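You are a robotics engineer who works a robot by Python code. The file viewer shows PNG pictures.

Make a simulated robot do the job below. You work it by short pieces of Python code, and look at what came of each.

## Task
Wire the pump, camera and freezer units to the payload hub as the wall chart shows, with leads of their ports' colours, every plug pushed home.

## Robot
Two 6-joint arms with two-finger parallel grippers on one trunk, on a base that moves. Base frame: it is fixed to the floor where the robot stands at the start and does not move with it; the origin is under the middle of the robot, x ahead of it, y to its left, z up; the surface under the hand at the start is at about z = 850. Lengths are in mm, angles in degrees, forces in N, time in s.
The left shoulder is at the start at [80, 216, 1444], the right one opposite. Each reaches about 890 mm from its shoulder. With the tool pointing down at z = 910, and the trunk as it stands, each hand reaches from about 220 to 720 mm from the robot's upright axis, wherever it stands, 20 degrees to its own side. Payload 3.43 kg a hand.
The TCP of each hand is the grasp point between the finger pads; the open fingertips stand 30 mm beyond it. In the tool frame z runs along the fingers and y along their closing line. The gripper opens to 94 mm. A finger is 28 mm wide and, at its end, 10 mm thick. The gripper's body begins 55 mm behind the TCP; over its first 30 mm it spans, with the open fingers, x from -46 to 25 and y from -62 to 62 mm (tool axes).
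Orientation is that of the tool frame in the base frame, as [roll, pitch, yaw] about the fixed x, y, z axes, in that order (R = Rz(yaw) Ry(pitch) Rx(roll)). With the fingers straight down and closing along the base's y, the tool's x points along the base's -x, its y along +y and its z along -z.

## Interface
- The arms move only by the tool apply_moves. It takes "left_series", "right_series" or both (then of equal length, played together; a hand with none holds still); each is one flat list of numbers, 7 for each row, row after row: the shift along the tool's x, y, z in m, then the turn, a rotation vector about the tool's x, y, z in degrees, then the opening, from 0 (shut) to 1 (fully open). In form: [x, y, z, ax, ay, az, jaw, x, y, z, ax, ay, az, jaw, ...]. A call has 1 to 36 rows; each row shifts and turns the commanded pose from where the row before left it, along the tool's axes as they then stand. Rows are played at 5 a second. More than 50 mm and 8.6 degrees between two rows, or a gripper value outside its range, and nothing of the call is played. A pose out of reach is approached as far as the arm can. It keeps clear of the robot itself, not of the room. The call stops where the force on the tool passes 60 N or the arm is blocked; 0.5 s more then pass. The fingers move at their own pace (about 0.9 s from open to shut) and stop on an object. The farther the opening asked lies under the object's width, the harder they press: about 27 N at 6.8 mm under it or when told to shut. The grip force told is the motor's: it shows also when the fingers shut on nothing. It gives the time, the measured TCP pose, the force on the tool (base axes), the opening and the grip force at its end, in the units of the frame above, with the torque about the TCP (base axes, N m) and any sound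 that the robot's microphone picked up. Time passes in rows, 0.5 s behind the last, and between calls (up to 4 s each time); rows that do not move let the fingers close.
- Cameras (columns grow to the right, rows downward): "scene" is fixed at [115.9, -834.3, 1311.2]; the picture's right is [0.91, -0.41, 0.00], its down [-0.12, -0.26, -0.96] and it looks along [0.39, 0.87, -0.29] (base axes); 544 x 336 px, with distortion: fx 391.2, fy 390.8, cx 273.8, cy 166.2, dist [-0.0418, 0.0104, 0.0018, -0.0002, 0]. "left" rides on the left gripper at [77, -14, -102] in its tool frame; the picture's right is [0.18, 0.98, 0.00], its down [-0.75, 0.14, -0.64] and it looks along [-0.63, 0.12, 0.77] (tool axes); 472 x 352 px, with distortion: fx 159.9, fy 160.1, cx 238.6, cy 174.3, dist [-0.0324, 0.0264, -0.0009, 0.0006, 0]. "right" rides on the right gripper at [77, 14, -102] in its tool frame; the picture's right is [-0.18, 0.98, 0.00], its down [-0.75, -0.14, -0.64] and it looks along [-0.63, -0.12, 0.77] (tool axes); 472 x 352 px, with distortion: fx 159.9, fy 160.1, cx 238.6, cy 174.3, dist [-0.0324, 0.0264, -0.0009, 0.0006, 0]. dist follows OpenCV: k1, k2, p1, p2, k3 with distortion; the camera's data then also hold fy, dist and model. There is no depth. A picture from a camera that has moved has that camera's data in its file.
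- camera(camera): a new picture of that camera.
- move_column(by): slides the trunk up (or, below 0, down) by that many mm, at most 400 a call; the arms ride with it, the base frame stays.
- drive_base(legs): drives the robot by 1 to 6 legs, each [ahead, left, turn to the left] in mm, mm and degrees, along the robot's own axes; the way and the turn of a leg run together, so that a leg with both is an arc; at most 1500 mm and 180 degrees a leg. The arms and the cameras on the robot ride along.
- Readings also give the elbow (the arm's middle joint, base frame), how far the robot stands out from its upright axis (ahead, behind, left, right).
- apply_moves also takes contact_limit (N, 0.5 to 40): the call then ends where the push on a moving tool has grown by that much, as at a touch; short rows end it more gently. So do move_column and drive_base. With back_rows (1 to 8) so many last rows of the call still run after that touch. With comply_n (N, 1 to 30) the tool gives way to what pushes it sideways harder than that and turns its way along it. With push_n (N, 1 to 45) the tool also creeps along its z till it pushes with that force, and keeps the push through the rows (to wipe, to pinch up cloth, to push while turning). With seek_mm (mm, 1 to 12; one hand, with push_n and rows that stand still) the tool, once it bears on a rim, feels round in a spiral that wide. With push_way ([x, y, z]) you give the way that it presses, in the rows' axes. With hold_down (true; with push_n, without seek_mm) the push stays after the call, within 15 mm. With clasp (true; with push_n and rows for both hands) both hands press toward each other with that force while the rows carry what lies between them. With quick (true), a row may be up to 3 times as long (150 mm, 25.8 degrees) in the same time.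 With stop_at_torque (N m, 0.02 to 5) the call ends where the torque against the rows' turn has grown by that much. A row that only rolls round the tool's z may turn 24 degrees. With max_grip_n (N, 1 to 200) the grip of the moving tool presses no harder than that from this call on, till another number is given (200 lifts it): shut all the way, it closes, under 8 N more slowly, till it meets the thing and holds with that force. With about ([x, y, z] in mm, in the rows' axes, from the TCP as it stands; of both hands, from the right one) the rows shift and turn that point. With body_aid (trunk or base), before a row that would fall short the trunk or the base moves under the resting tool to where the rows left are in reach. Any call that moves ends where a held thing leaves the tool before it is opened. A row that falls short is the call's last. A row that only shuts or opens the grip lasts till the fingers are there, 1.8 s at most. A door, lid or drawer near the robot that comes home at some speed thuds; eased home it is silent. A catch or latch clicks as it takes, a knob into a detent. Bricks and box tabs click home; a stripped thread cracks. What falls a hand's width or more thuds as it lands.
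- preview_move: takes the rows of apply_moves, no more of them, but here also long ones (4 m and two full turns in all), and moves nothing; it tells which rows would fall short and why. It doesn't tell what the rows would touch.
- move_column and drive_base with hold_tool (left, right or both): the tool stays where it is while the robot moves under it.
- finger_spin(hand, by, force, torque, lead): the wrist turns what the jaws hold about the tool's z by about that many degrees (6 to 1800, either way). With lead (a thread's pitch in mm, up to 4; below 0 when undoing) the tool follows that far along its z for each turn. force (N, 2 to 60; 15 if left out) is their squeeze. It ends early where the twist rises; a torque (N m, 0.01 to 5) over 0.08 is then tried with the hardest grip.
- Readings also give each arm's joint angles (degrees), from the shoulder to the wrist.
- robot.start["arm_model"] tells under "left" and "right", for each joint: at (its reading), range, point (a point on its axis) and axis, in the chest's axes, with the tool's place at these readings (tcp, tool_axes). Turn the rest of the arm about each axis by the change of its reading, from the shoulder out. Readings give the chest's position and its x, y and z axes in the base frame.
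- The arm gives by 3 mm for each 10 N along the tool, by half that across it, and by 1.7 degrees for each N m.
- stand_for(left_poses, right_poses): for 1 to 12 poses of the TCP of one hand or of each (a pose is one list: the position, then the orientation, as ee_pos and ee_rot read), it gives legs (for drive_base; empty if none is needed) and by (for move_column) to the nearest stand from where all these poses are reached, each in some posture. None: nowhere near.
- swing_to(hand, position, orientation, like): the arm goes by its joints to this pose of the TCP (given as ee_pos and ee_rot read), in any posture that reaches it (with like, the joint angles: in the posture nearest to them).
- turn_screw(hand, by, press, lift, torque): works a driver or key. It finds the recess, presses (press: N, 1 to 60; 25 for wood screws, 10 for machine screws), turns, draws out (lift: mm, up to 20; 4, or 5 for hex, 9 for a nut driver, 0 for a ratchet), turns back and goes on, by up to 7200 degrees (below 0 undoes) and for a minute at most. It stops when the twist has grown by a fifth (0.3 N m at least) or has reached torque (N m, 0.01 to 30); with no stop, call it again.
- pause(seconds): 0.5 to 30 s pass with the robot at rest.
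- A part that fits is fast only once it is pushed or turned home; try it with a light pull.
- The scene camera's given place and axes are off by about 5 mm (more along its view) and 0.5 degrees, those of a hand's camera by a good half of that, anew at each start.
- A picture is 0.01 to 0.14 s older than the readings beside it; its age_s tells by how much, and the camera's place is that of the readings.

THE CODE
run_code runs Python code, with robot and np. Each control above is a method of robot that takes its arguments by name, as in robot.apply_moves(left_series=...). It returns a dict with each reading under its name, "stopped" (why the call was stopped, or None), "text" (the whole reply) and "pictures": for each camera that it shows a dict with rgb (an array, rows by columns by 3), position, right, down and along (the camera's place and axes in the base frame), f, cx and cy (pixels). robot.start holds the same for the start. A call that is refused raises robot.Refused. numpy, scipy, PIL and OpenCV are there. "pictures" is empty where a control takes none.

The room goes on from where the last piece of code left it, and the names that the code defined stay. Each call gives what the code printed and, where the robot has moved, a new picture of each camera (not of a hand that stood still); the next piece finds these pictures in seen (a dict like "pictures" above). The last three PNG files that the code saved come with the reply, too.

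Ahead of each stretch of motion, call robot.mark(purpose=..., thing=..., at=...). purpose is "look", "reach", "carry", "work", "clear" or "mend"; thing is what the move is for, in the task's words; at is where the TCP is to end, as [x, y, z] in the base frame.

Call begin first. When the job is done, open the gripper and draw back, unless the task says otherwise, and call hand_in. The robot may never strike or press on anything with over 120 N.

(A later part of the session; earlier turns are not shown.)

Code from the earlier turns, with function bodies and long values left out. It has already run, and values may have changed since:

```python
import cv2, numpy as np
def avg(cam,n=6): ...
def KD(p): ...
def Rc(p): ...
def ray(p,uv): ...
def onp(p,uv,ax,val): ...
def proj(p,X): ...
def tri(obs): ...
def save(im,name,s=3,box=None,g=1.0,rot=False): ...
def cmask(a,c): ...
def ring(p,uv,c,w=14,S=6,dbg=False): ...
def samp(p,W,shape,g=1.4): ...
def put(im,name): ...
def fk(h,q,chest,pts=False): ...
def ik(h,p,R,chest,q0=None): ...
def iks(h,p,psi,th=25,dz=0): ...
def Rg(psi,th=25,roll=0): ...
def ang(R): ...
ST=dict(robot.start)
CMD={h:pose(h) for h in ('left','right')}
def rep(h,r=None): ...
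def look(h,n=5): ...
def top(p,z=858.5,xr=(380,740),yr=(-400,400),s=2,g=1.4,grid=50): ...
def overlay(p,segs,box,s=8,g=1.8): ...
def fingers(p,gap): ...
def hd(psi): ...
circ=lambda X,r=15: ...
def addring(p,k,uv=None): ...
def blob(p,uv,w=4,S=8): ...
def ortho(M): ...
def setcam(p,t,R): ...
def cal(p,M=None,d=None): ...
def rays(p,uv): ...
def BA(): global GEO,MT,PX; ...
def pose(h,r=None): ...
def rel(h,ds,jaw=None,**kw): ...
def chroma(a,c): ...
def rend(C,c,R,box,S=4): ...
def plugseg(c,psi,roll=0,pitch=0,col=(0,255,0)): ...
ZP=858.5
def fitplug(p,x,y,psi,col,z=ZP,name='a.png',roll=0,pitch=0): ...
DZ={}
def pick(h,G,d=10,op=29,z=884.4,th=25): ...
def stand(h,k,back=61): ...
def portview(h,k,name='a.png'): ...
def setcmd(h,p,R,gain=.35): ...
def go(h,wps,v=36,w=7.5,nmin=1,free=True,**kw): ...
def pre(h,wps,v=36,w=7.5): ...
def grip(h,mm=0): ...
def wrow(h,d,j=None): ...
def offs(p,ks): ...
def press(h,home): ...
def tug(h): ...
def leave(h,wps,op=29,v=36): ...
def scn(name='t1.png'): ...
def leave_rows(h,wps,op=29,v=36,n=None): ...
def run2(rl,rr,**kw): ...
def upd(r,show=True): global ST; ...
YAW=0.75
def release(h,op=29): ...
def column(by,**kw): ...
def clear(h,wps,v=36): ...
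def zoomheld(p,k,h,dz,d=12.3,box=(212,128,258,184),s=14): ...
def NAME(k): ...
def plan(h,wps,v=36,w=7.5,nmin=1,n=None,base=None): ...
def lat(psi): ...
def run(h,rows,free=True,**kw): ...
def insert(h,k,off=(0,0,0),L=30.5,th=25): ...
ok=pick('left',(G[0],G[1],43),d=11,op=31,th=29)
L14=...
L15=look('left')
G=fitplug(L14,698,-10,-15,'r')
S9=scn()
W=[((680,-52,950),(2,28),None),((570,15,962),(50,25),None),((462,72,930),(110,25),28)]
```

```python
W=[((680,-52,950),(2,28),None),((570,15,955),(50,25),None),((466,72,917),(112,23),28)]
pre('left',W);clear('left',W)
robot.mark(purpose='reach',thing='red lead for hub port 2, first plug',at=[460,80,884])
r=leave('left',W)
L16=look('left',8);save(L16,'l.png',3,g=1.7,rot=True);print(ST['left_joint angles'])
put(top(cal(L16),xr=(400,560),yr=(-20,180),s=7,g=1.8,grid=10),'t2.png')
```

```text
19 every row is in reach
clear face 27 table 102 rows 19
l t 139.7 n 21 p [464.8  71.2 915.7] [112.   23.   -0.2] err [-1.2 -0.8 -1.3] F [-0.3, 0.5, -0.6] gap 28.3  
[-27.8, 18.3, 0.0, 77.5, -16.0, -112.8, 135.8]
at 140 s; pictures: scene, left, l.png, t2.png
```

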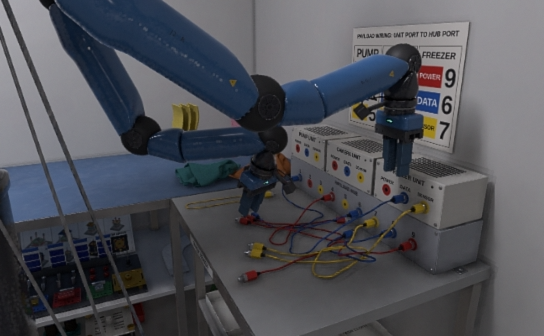

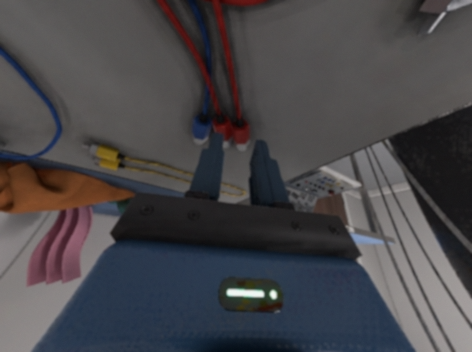

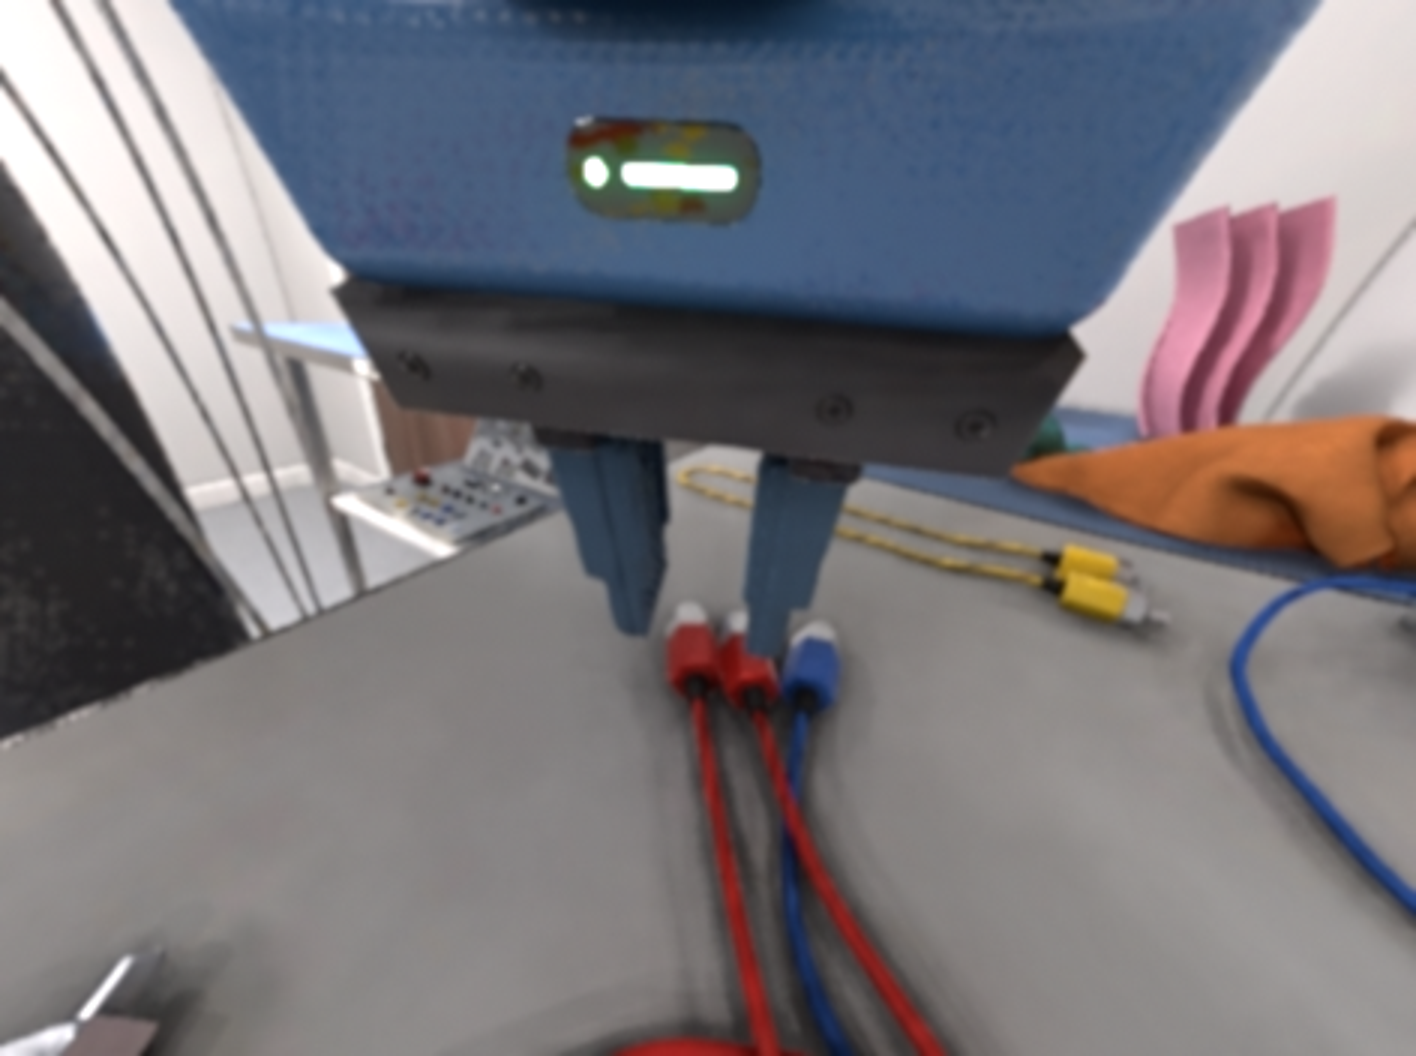

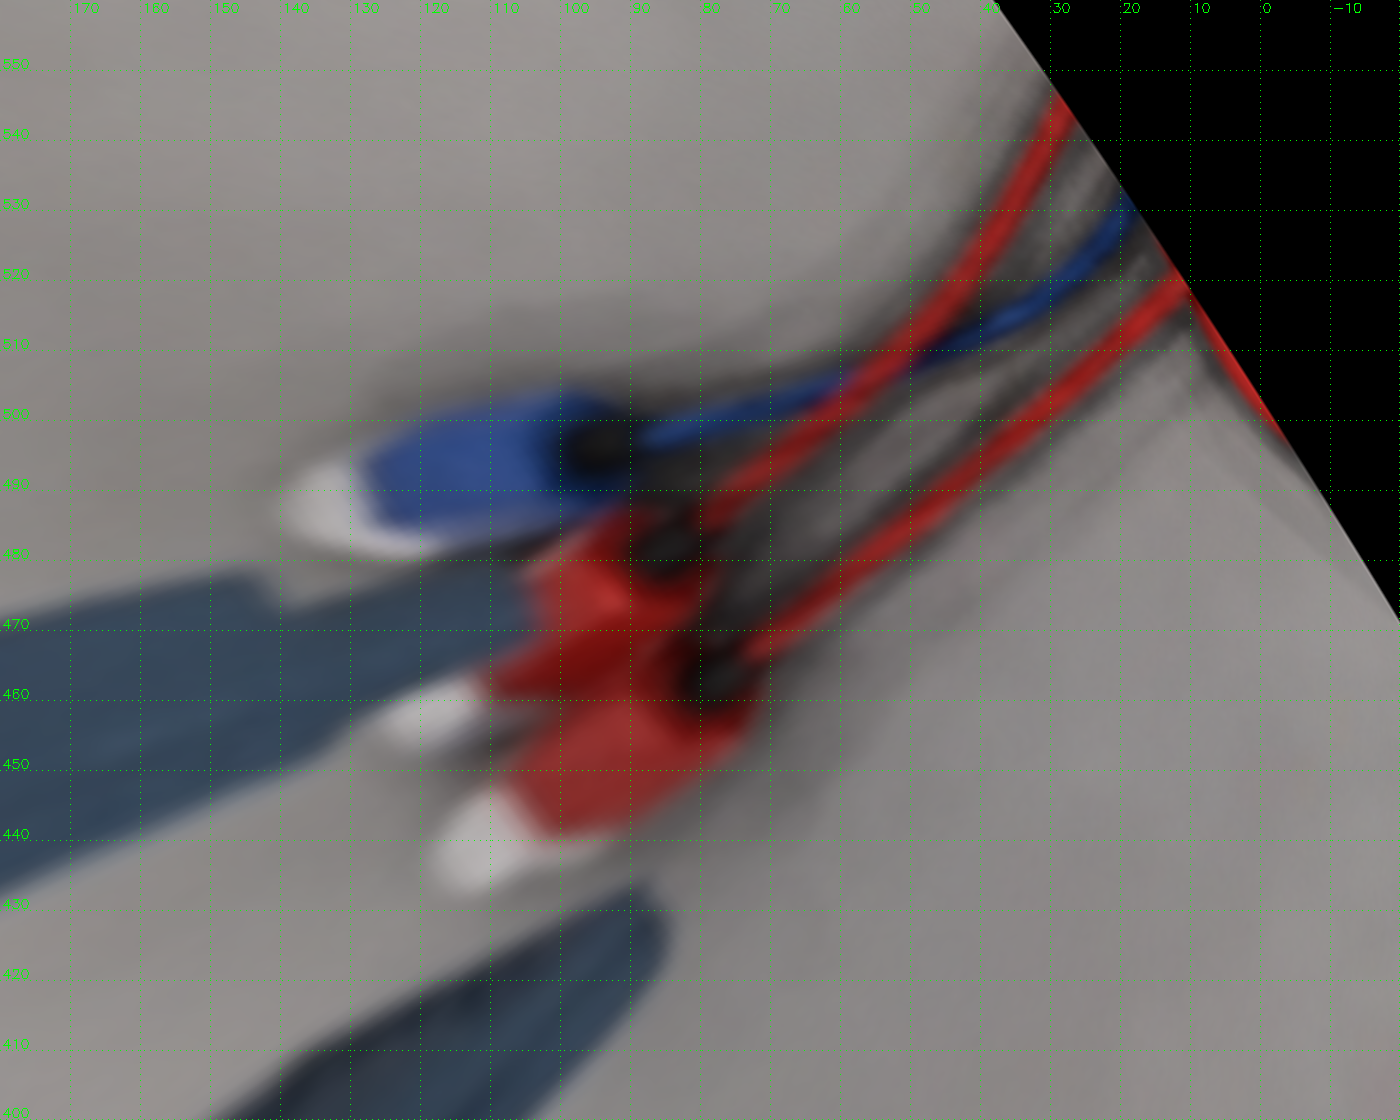

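```python
Gb=fitplug(L16,493,106,101,'b',name=None)
C=cal(L16)
def P3(x,y,psi,col=(0,255,0)): return plugseg(np.array([x,y,ZP]),psi,col=col)
put(overlay(C,P3(457,87.5,122)+P3(474.5,96,122,(255,0,255))+P3(*(Gb+np.r_[2*hd(Gb[2])[:2],0]),(0,255,255)),(185,95,265,165),16,2.2),'a.png')
put(overlay(C,[],(185,95,265,165),16,2.2),'b.png')
```

```text
plug [493.9 105.3 102.5] 0.0458
at 140 s; pictures: a.png, b.png
```

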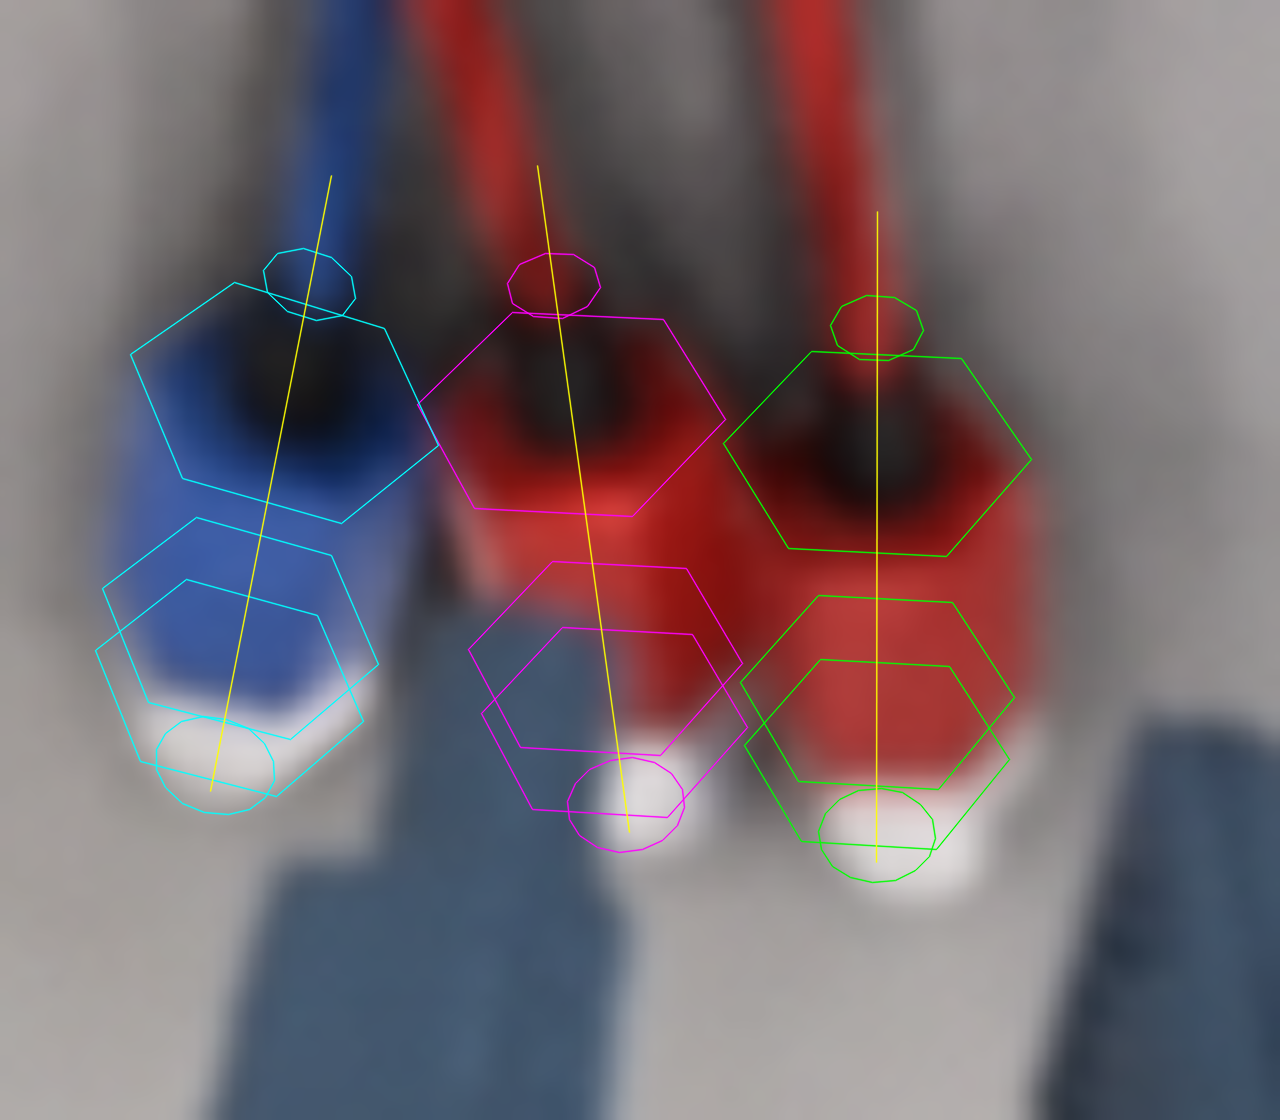

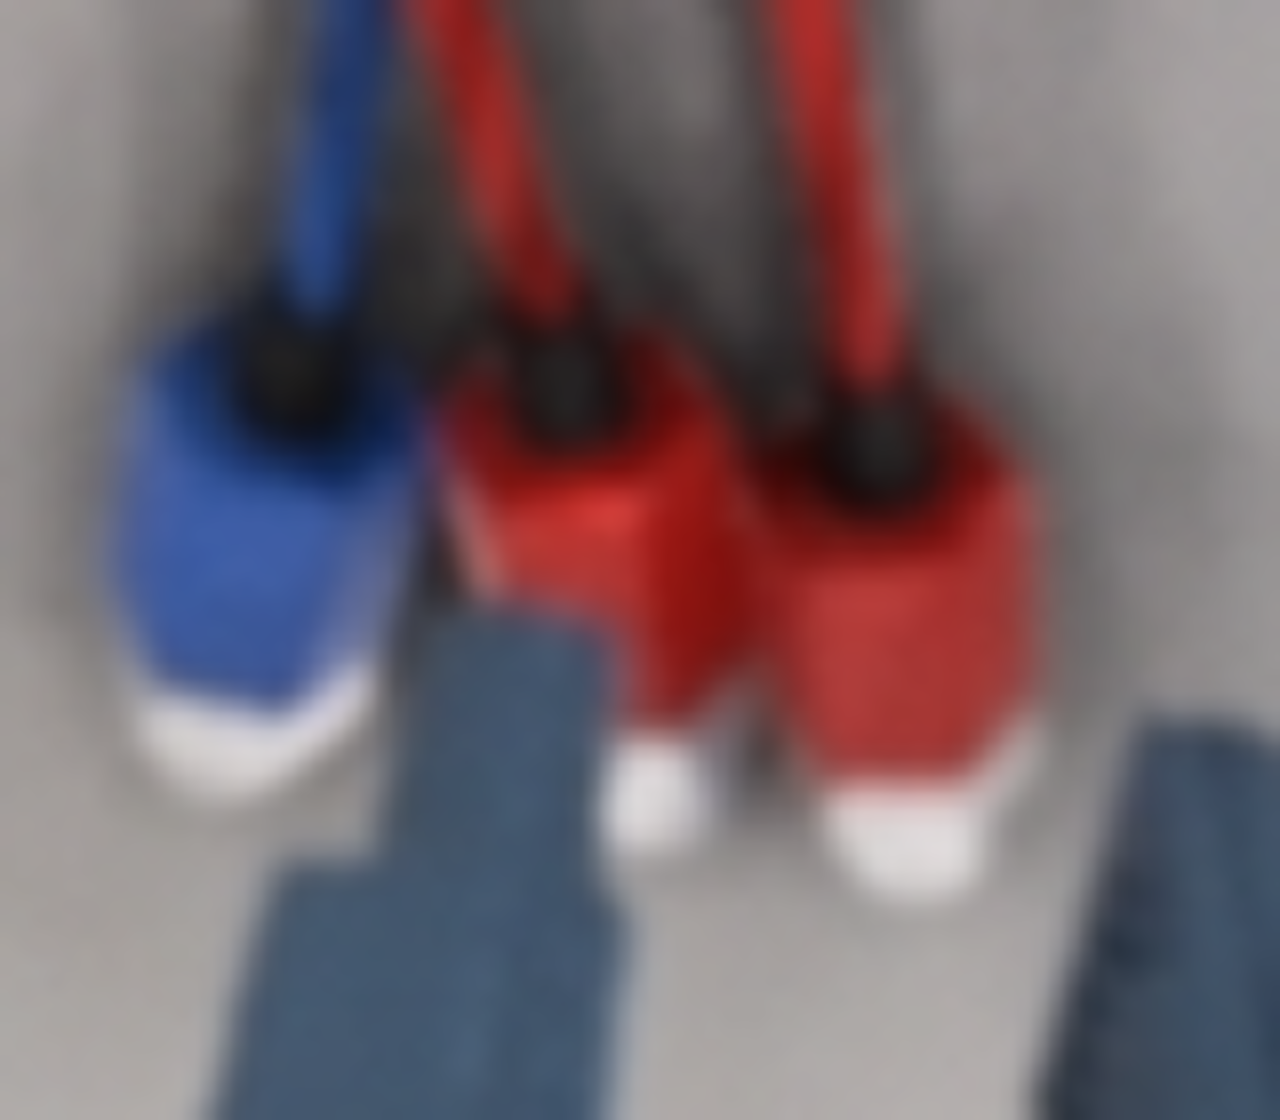

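```python
psi=125.;A=(psi,23,-15);Pc=np.array([456.2,87.2,867.])+2*hd(psi)-4.2*lat(psi)
T=Pc-Rg(*A)@np.array([14,-14.6,30.]);print(T)
robot.mark(purpose='work',thing='outer red plug: slide it clear of its neighbours',at=[float(x) for x in T+22*lat(psi)])
pre('left',[(T+[0,0,5],A,None)])
r=go('left',[(T+[0,0,4],A,None)],v=14)
r=go('left',[(T+[0,0,-4],A,None)],v=1.3,contact_limit=2,free=False)
print(pose('left')[0]-T)
L17=look('left');put(overlay(cal(L17),P3(456.2,87.2,125.5),(170,100,290,190),10,2.2),'a.png')
```

```text
[439.3  79.2 895.2]
4 every row is in reach
l t 141.0 n 4 p [438.8  77.8 897.8] [125.1  22.9 -14.8] err [-0.4 -1.4 -1.4] F [0.7, 0.6, 0.0] gap 28.3  
l t 142.7 n 7 p [439.2  78.5 893.9] [125.1  22.9 -14.8] err [-0.1 -0.7  2.7] F [0.2, 0.2, 0.7] gap 28.3  stopped in row 6 (left hand): the force on the tool changed by as much as was asked; the c
[-0.1 -0.7 -1.3]
at 143 s; pictures: scene, left, a.png
```

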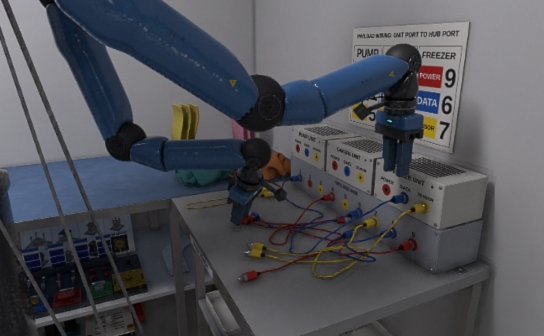

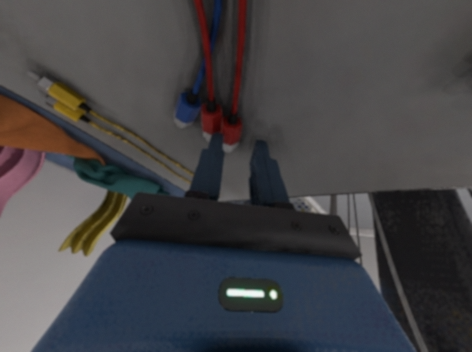

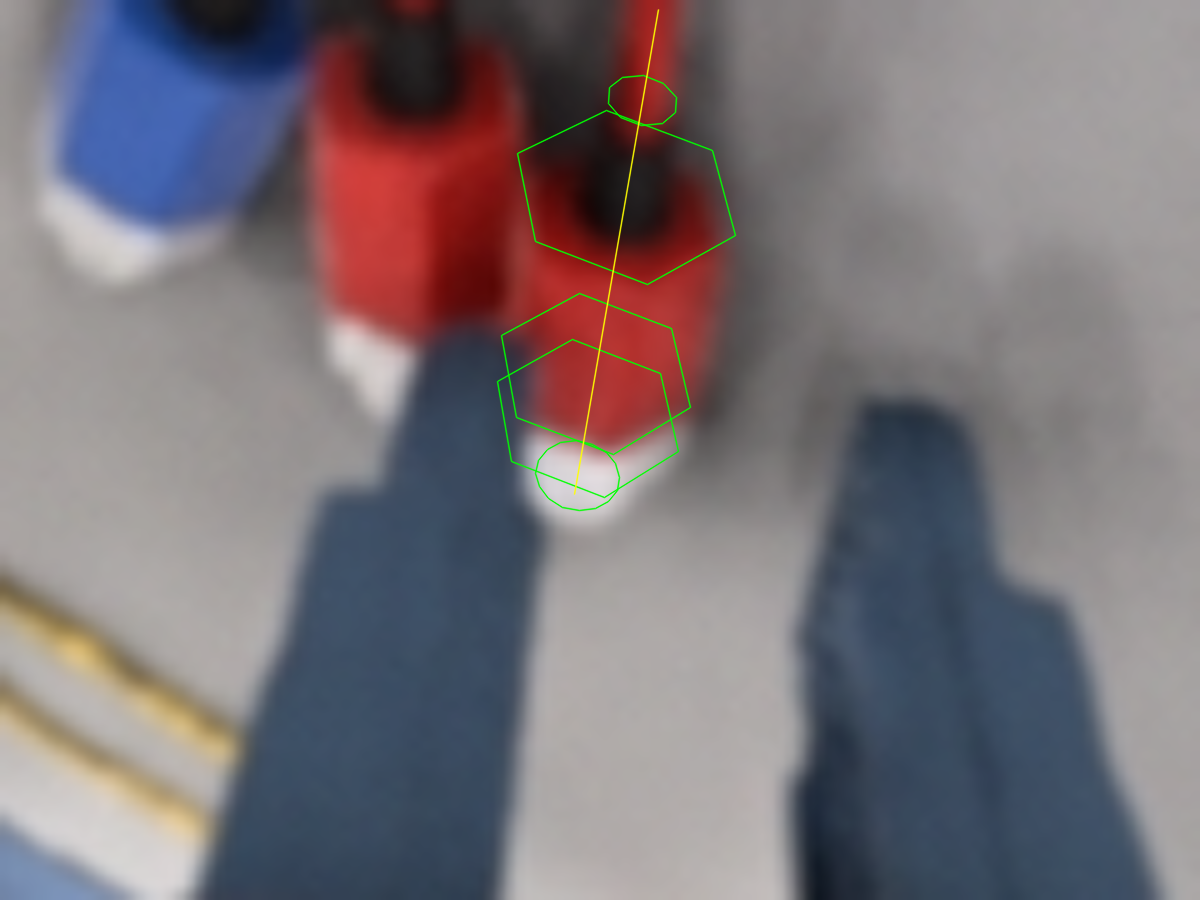

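```python
p=CMD['left'][0].copy()
r=go('left',[(p+3*lat(psi),A,None),(p+10*lat(psi)-[0,0,.9],A,None),(p+24*lat(psi)-[0,0,1.0],A,None)],v=4,free=False)
L18=look('left');put(overlay(cal(L18),[],(160,80,290,190),10,2.2),'a.png')
put(top(cal(L18),xr=(400,560),yr=(-20,180),s=7,g=1.8,grid=10),'t2.png')
```

```text
l t 144.5 n 8 p [419.   65.3 892.8] [125.   22.8 -15.1] err [-0.6  0.1 -0.2] F [0.3, 0.2, -0.2] gap 28.3
at 145 s; pictures: scene, left, a.png, t2.png
```

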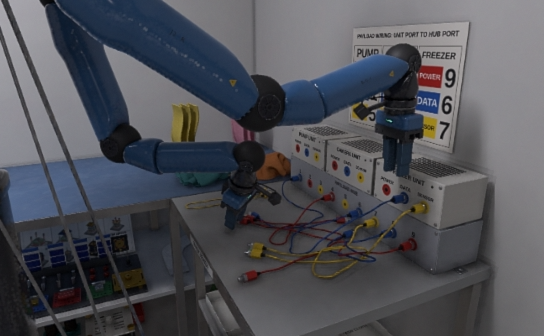

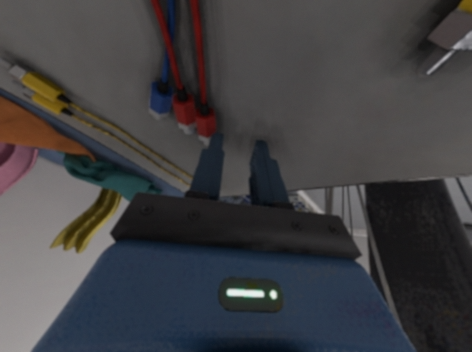

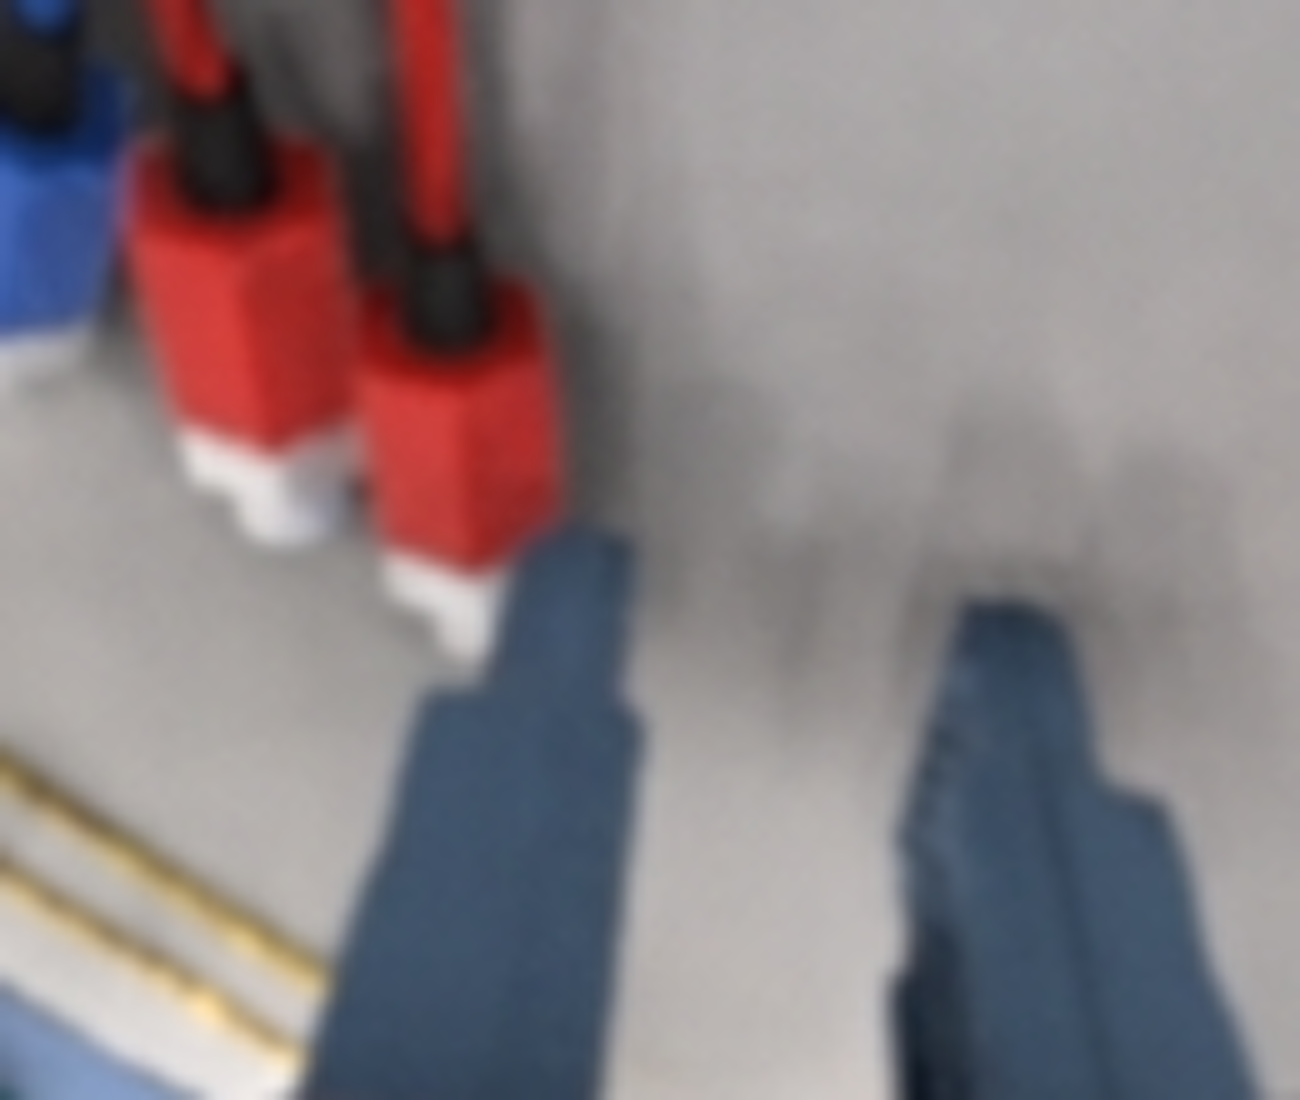

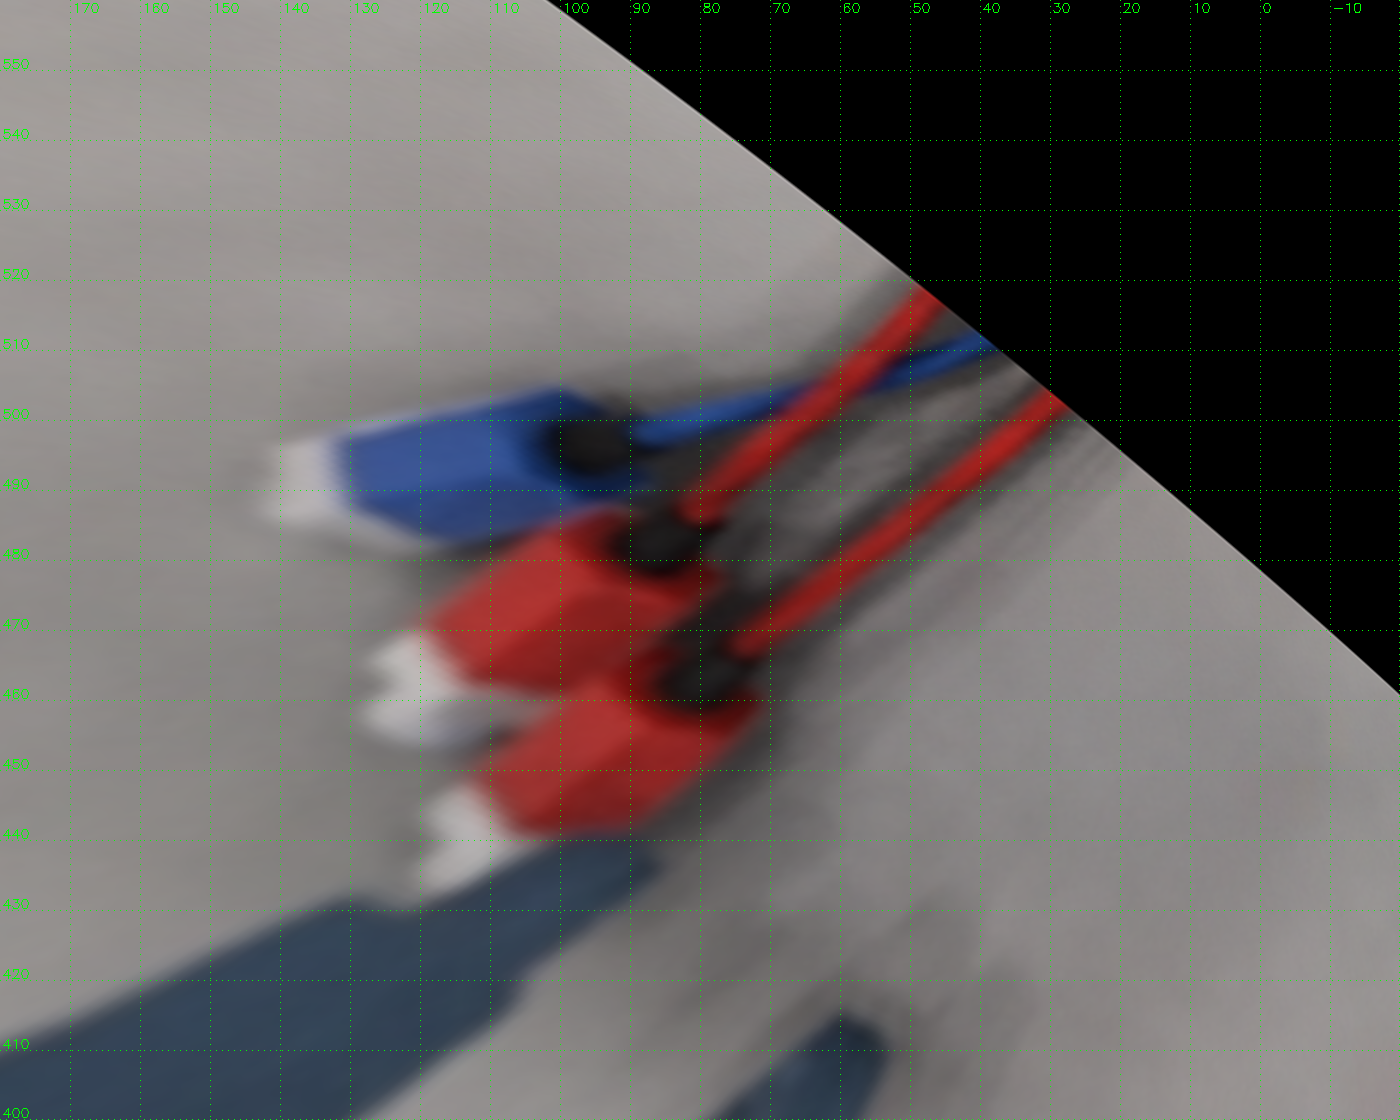

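```python
psi=126.;c=np.array([456.2,87.2,0])-31.5*hd(psi)+0.6*lat(psi)
robot.mark(purpose='mend',thing='outer red plug: pinch its neck to part it from the others',at=[float(c[0]),float(c[1]),882.5])
W=[((432,64,905),(126,16,-9),18),(c+[0,0,904],(psi,1,0),9)]
pre('left',W)
r=go('left',W,v=16)
L19=look('left');C=cal(L19)
t=np.r_[c[:2],882.5];R=Rg(psi,1);S=[]
for sg in(-1,1): S.append((np.array([(14,sg*5.4,25),(14,sg*15.4,25),(-14,sg*15.4,25),(-14,sg*5.4,25),(14,sg*5.4,25)])@R.T+t,(255,0,255)))
put(overlay(C,S+P3(456.2,87.2,125.5),(180,90,300,200),10,2.2),'a.png')
```

```text
5 every row is in reach
l t 146.5 n 5 p [473.2  59.8 903.9] [126.    0.7  -0.3] err [-1.  -1.6 -0.1] F [0.3, 0.2, 0.3] gap 8.3
at 147 s; pictures: scene, left, a.png
```

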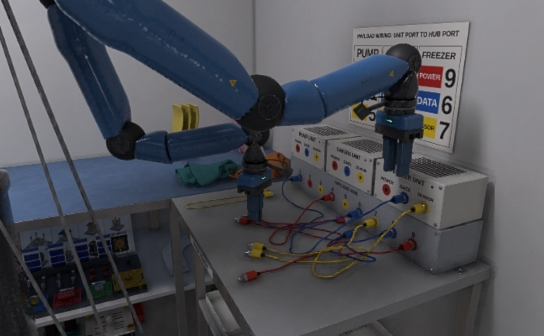

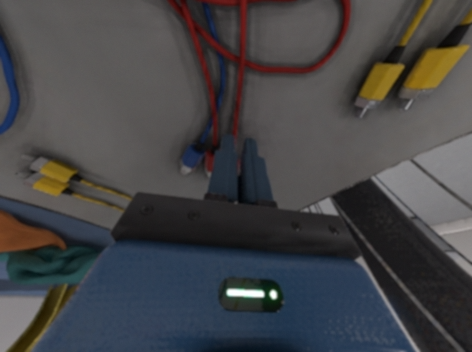

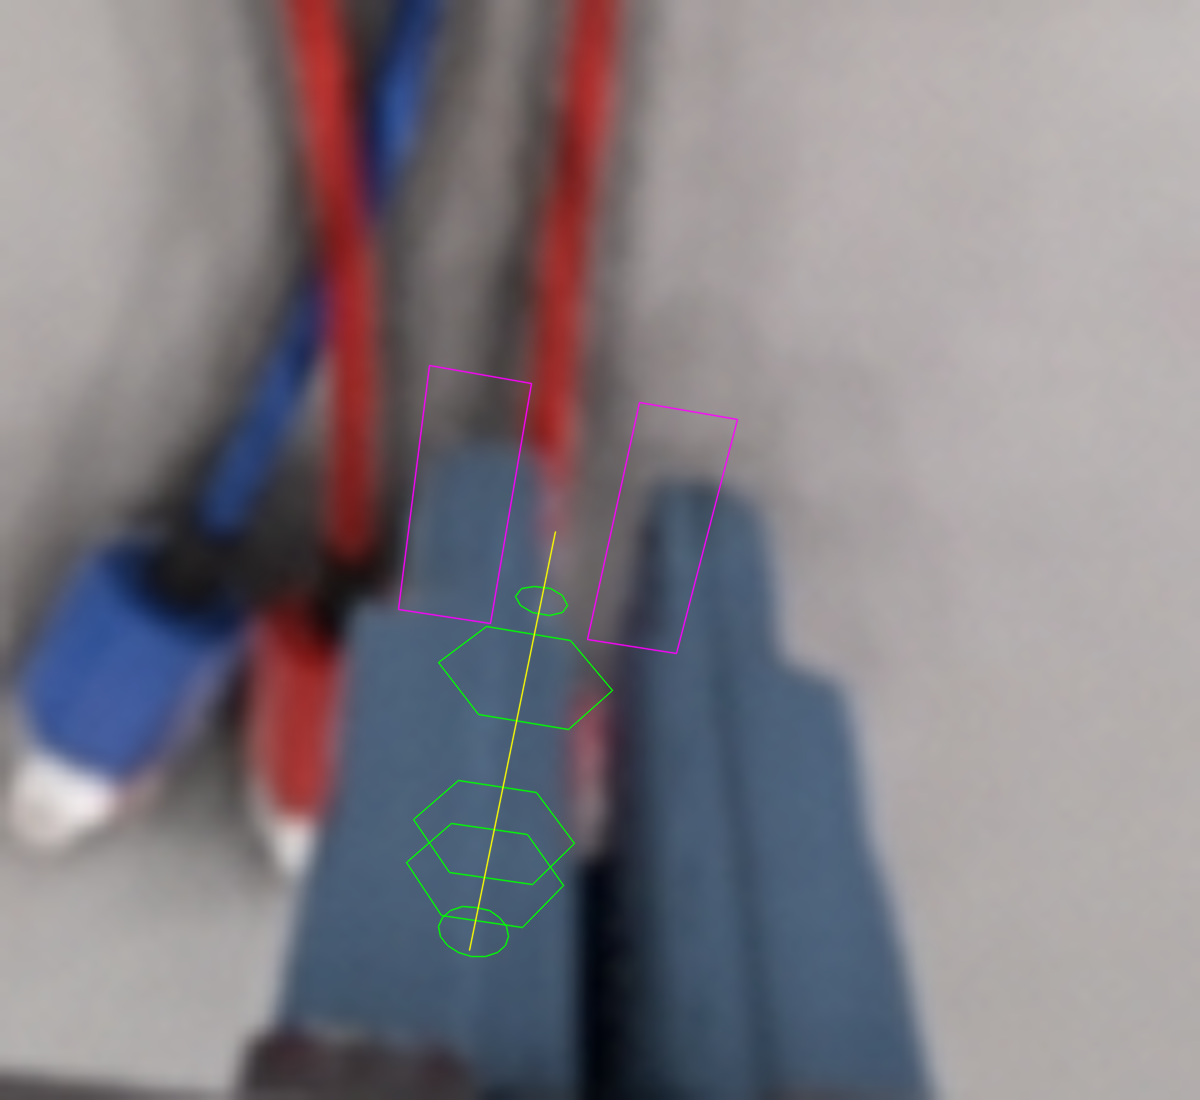

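```python
psi=129.;c=np.array([456.2,87.2,0])-31.5*hd(126)-1.0*lat(126)
r=go('left',[(c+[0,0,894],(psi,1,0),9),(c+[0,0,882.5],(psi,1,0),9)],v=5,contact_limit=4)
if not r['stopped']:
    grip('left')
    e=c+34*lat(126)+4*hd(126)
    r=go('left',[(e+[0,0,883.5],(psi,1,0),None)],v=10)
L20=look('left');save(L20,'l.png',3,g=1.7,rot=True);S10=scn()
```

```text
l t 148.0 n 6 p [474.9  62.1 881.9] [128.9   1.2   0. ] err [-0.7 -0.2 -0.6] F [0.1, -0.4, 0.3] gap 8.3  
l t 148.8 n 1 p [475.6  61.9 881.9] [128.9   1.1  -0. ] err [ 0.3 -0.4 -0.4] F [0.6, -0.3, -0.8] gap 3.1  
l t 150.8 n 5 p [445.7  46.1 882.9] [128.9   1.1   0. ] err [ 0.1  0.5 -0.6] F [0.2, 0.5, -0.6] gap 3.1
at 151 s; pictures: scene, left, l.png, t1.png
```

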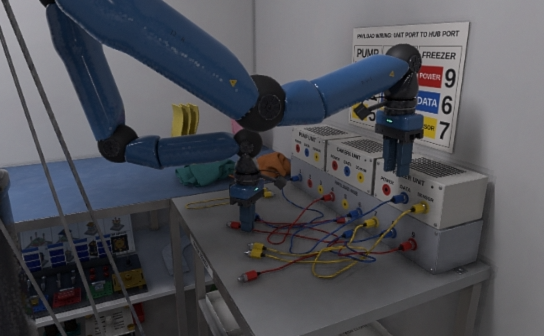

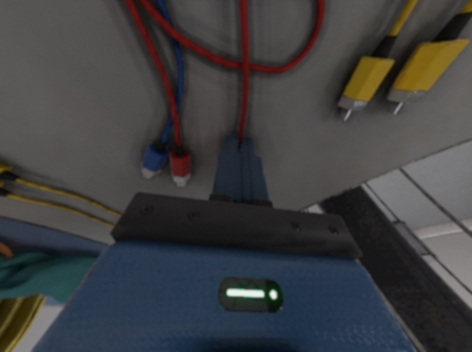

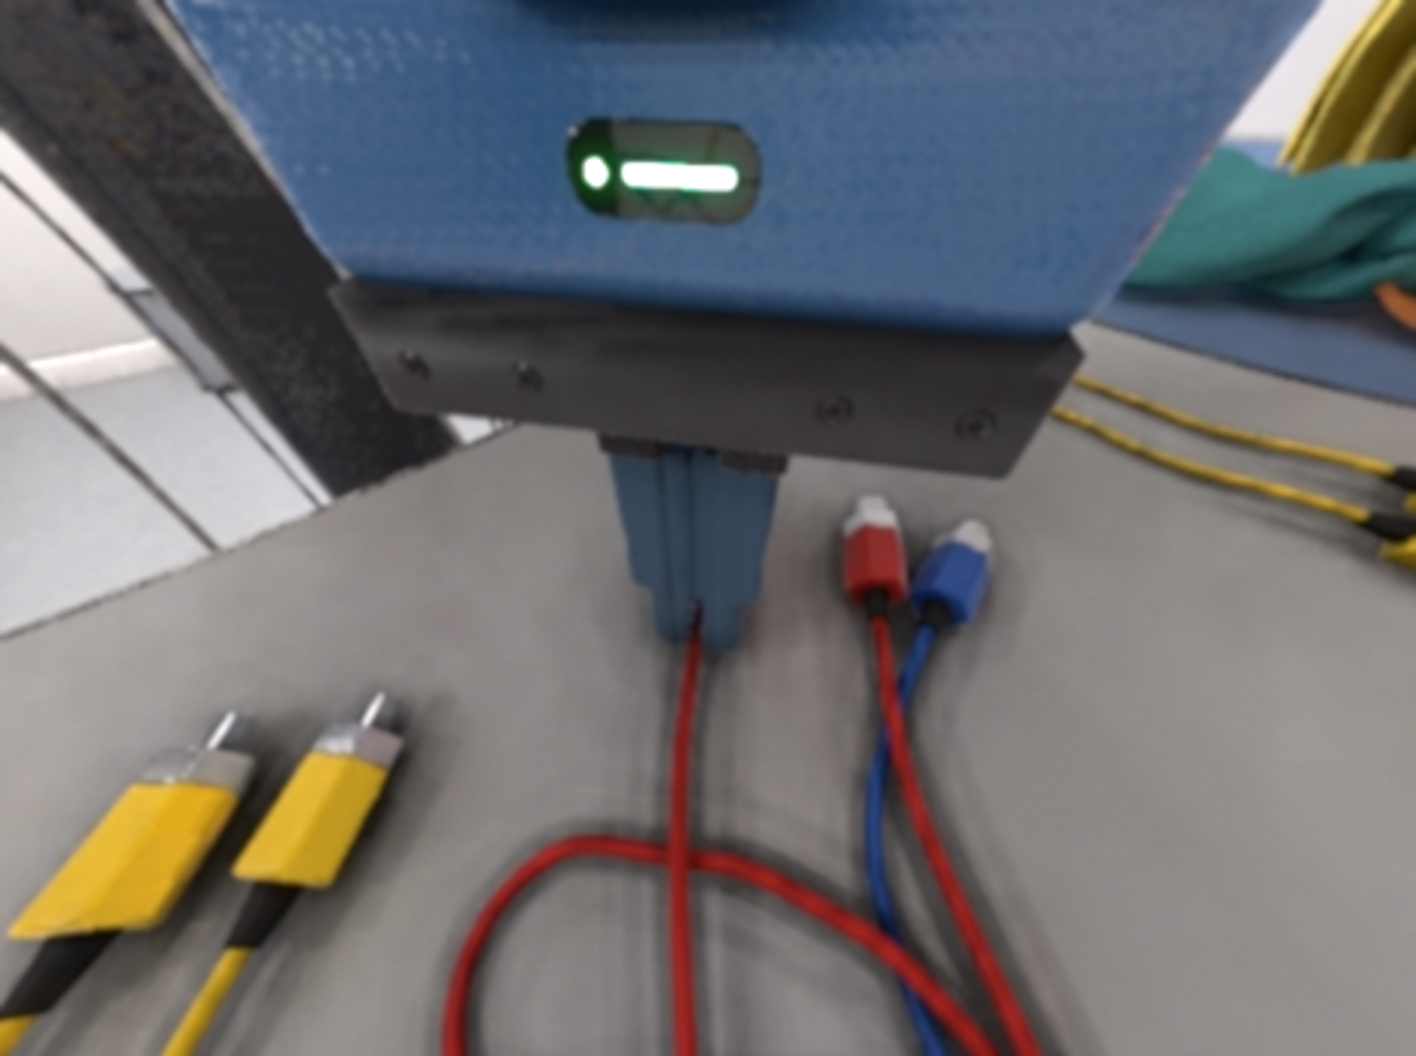

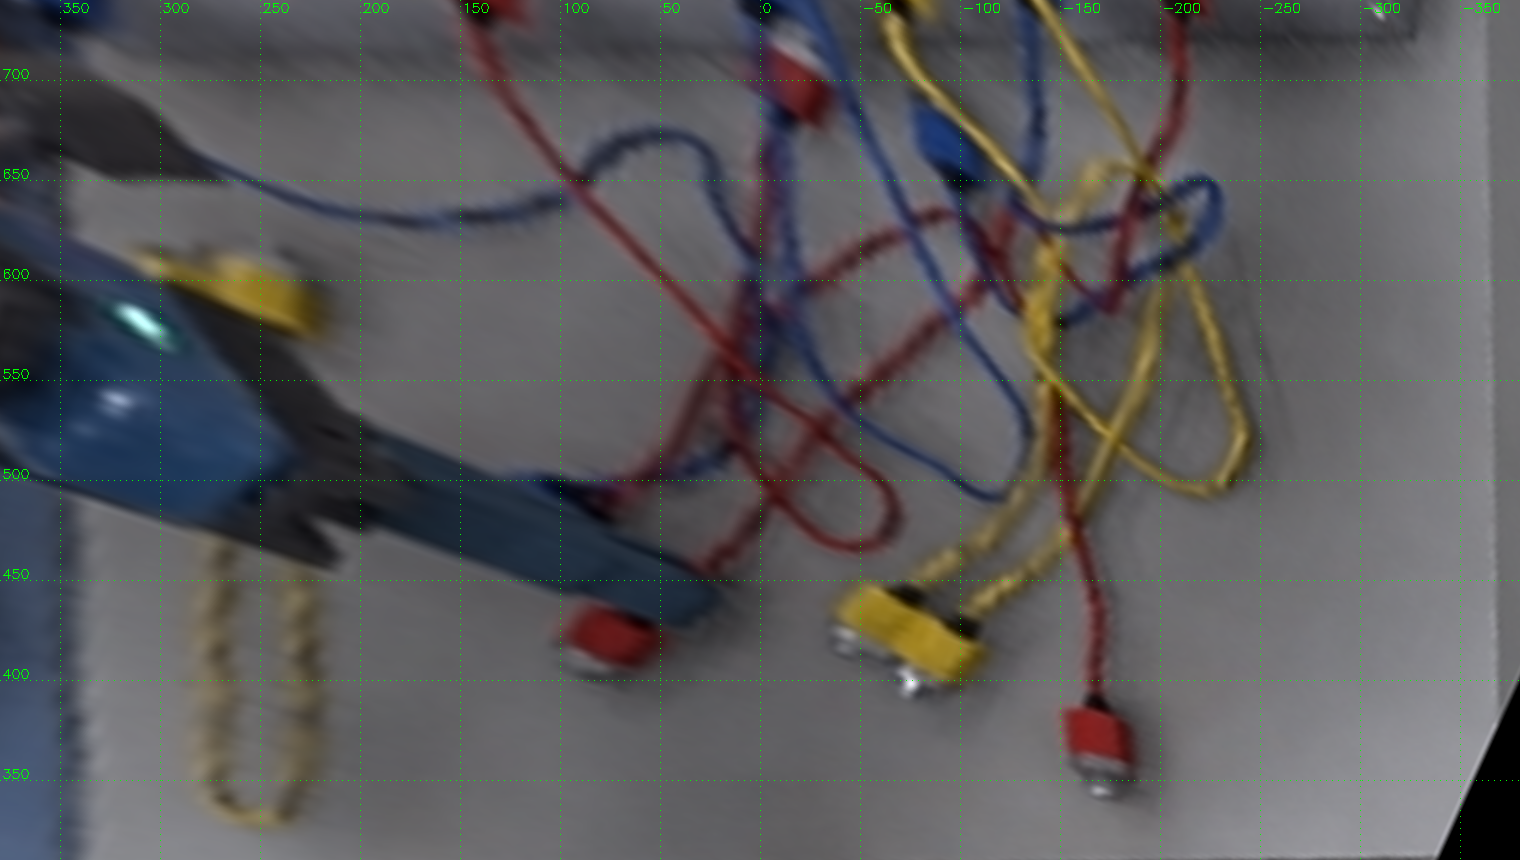

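```python
robot.mark(purpose='reach',thing='red lead for hub port 2, first plug',at=[431,62,884])
ch=np.array(ST['chest position'])
for z in (884,897):
  for th in (22,24):print(z,th,ik('left',np.array([433,61.,z]),Rg(125,th),ch,[-28,18,78,-16,-110,135]))
grip('left',30)
W=[((436,58,896),(125,22,0),30)]
pre('left',W)
r=go('left',W,v=14)
L21=look('left');G=fitplug(L21,425,73,125,'r');print(ST['left_joint angles'])
```

```text
884 22 (array([ -28.7,   15.9,   75.5,  -10.2, -110.9,  151.7]), np.float64(2.0694148662408487e-13))
884 24 (array([ -29.1,   17. ,   73.4,  -11. , -111.8,  151.9]), np.float64(3.2401714679886433e-13))
897 22 (array([ -28.7,   15.7,   78. ,  -10.4, -113.3,  151.3]), np.float64(7.58149987193596e-13))
897 24 (array([ -29.1,   16.8,   76. ,  -11.2, -114.2,  151.4]), np.float64(6.386292422432937e-14))
l t 151.8 n 1 p [445.5  46.7 883.7] [128.9   1.1   0. ] err [-0.2  0.9  0.4] F [-0.2, 0.2, -0.5] gap 30.0  
4 every row is in reach
l t 153.0 n 4 p [436.7  58.2 896.5] [124.9  21.9  -0.2] err [0.7 0.2 0.5] F [-0.5, -0.8, -0.4] gap 30.0  
plug [426.3  70.9 129.7] 0.0587
[-28.8, 16.4, 0.0, 77.1, -10.5, -112.9, 151.3]
at 153 s; pictures: scene, left, a.png
```

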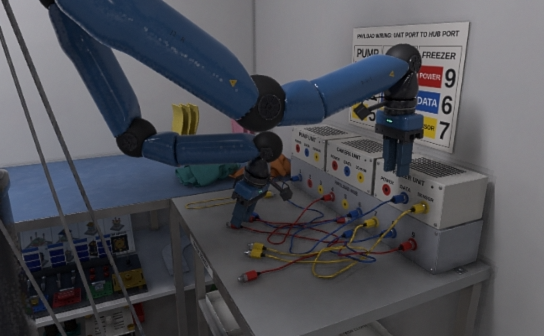

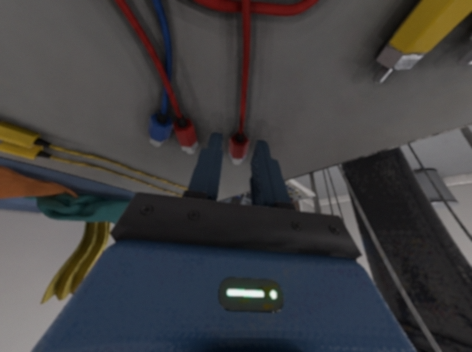

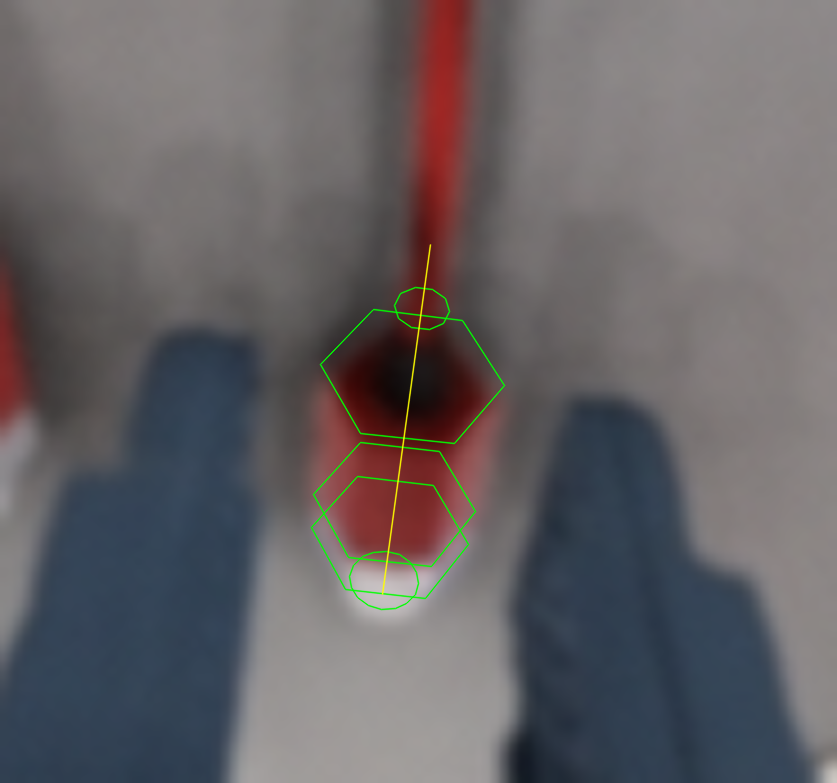

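```python
psi=128.5;c=np.r_[G[:2],0]-10*hd(psi)
r=go('left',[(c+[0,0,884.3],(psi,23),30)],v=8)
if np.linalg.norm(r['left_force'])<3.5:
    z1=pose('left')[0][2];grip('left');DZ['left']=(z1+pose('left')[0][2]+884.3)/3-ZP;print(DZ)
    W=[((443,68,903),(119,23),None),((500,92,936),(85,23),None),((590,160,934),(35,23),None),(stand('left',2,63)+[0,0,1],(YAW,23),None)]
    pre('left',W);clear('left',W)
```

```text
l t 154.0 n 3 p [431.6  64.  883.4] [128.6  22.8   0. ] err [-0.9  0.9 -0.9] F [0.8, 0.4, -0.1] gap 30.0  
l t 154.8 n 1 p [432.   63.8 883.2] [128.6  22.8   0. ] err [-0.2  0.3 -0.8] F [0.2, 0.0, 0.1] gap 18.2  
{'left': np.float64(25.12762897111145), 'right': np.float64(25.762643287671267)}
19 every row is in reach
clear face 42 table 73 rows 19
at 155 s; pictures: scene, left
```

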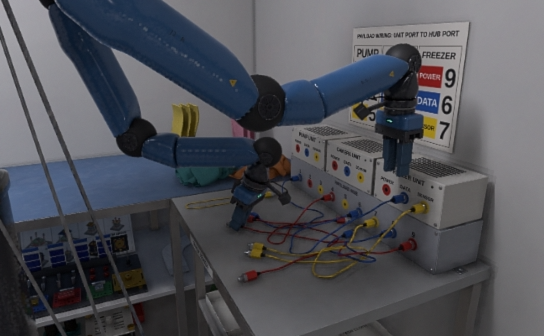

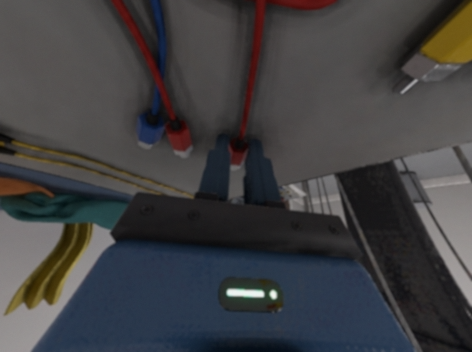

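```python
robot.mark(purpose='carry',thing='red lead, plug for hub port 2',at=list(stand('left',2,31)))
r=go('left',W)
L22=portview('left',2);print(offs(L22,[3]));save(L22,'l.png',3,g=1.7,rot=True);S11=scn()
```

```text
l t 159.1 n 19 p [660.2 202.9 917.8] [ 0.8 23.1 -0.2] err [-0.9 -1.5  0.5] F [-0.3, -0.8, 0.1] gap 18.4  
  ring 3 [0.66, -0.62] 13.6
[ 0.   0.7 -0.6]
at 159 s; pictures: scene, left, a.png, l.png, t1.png
```

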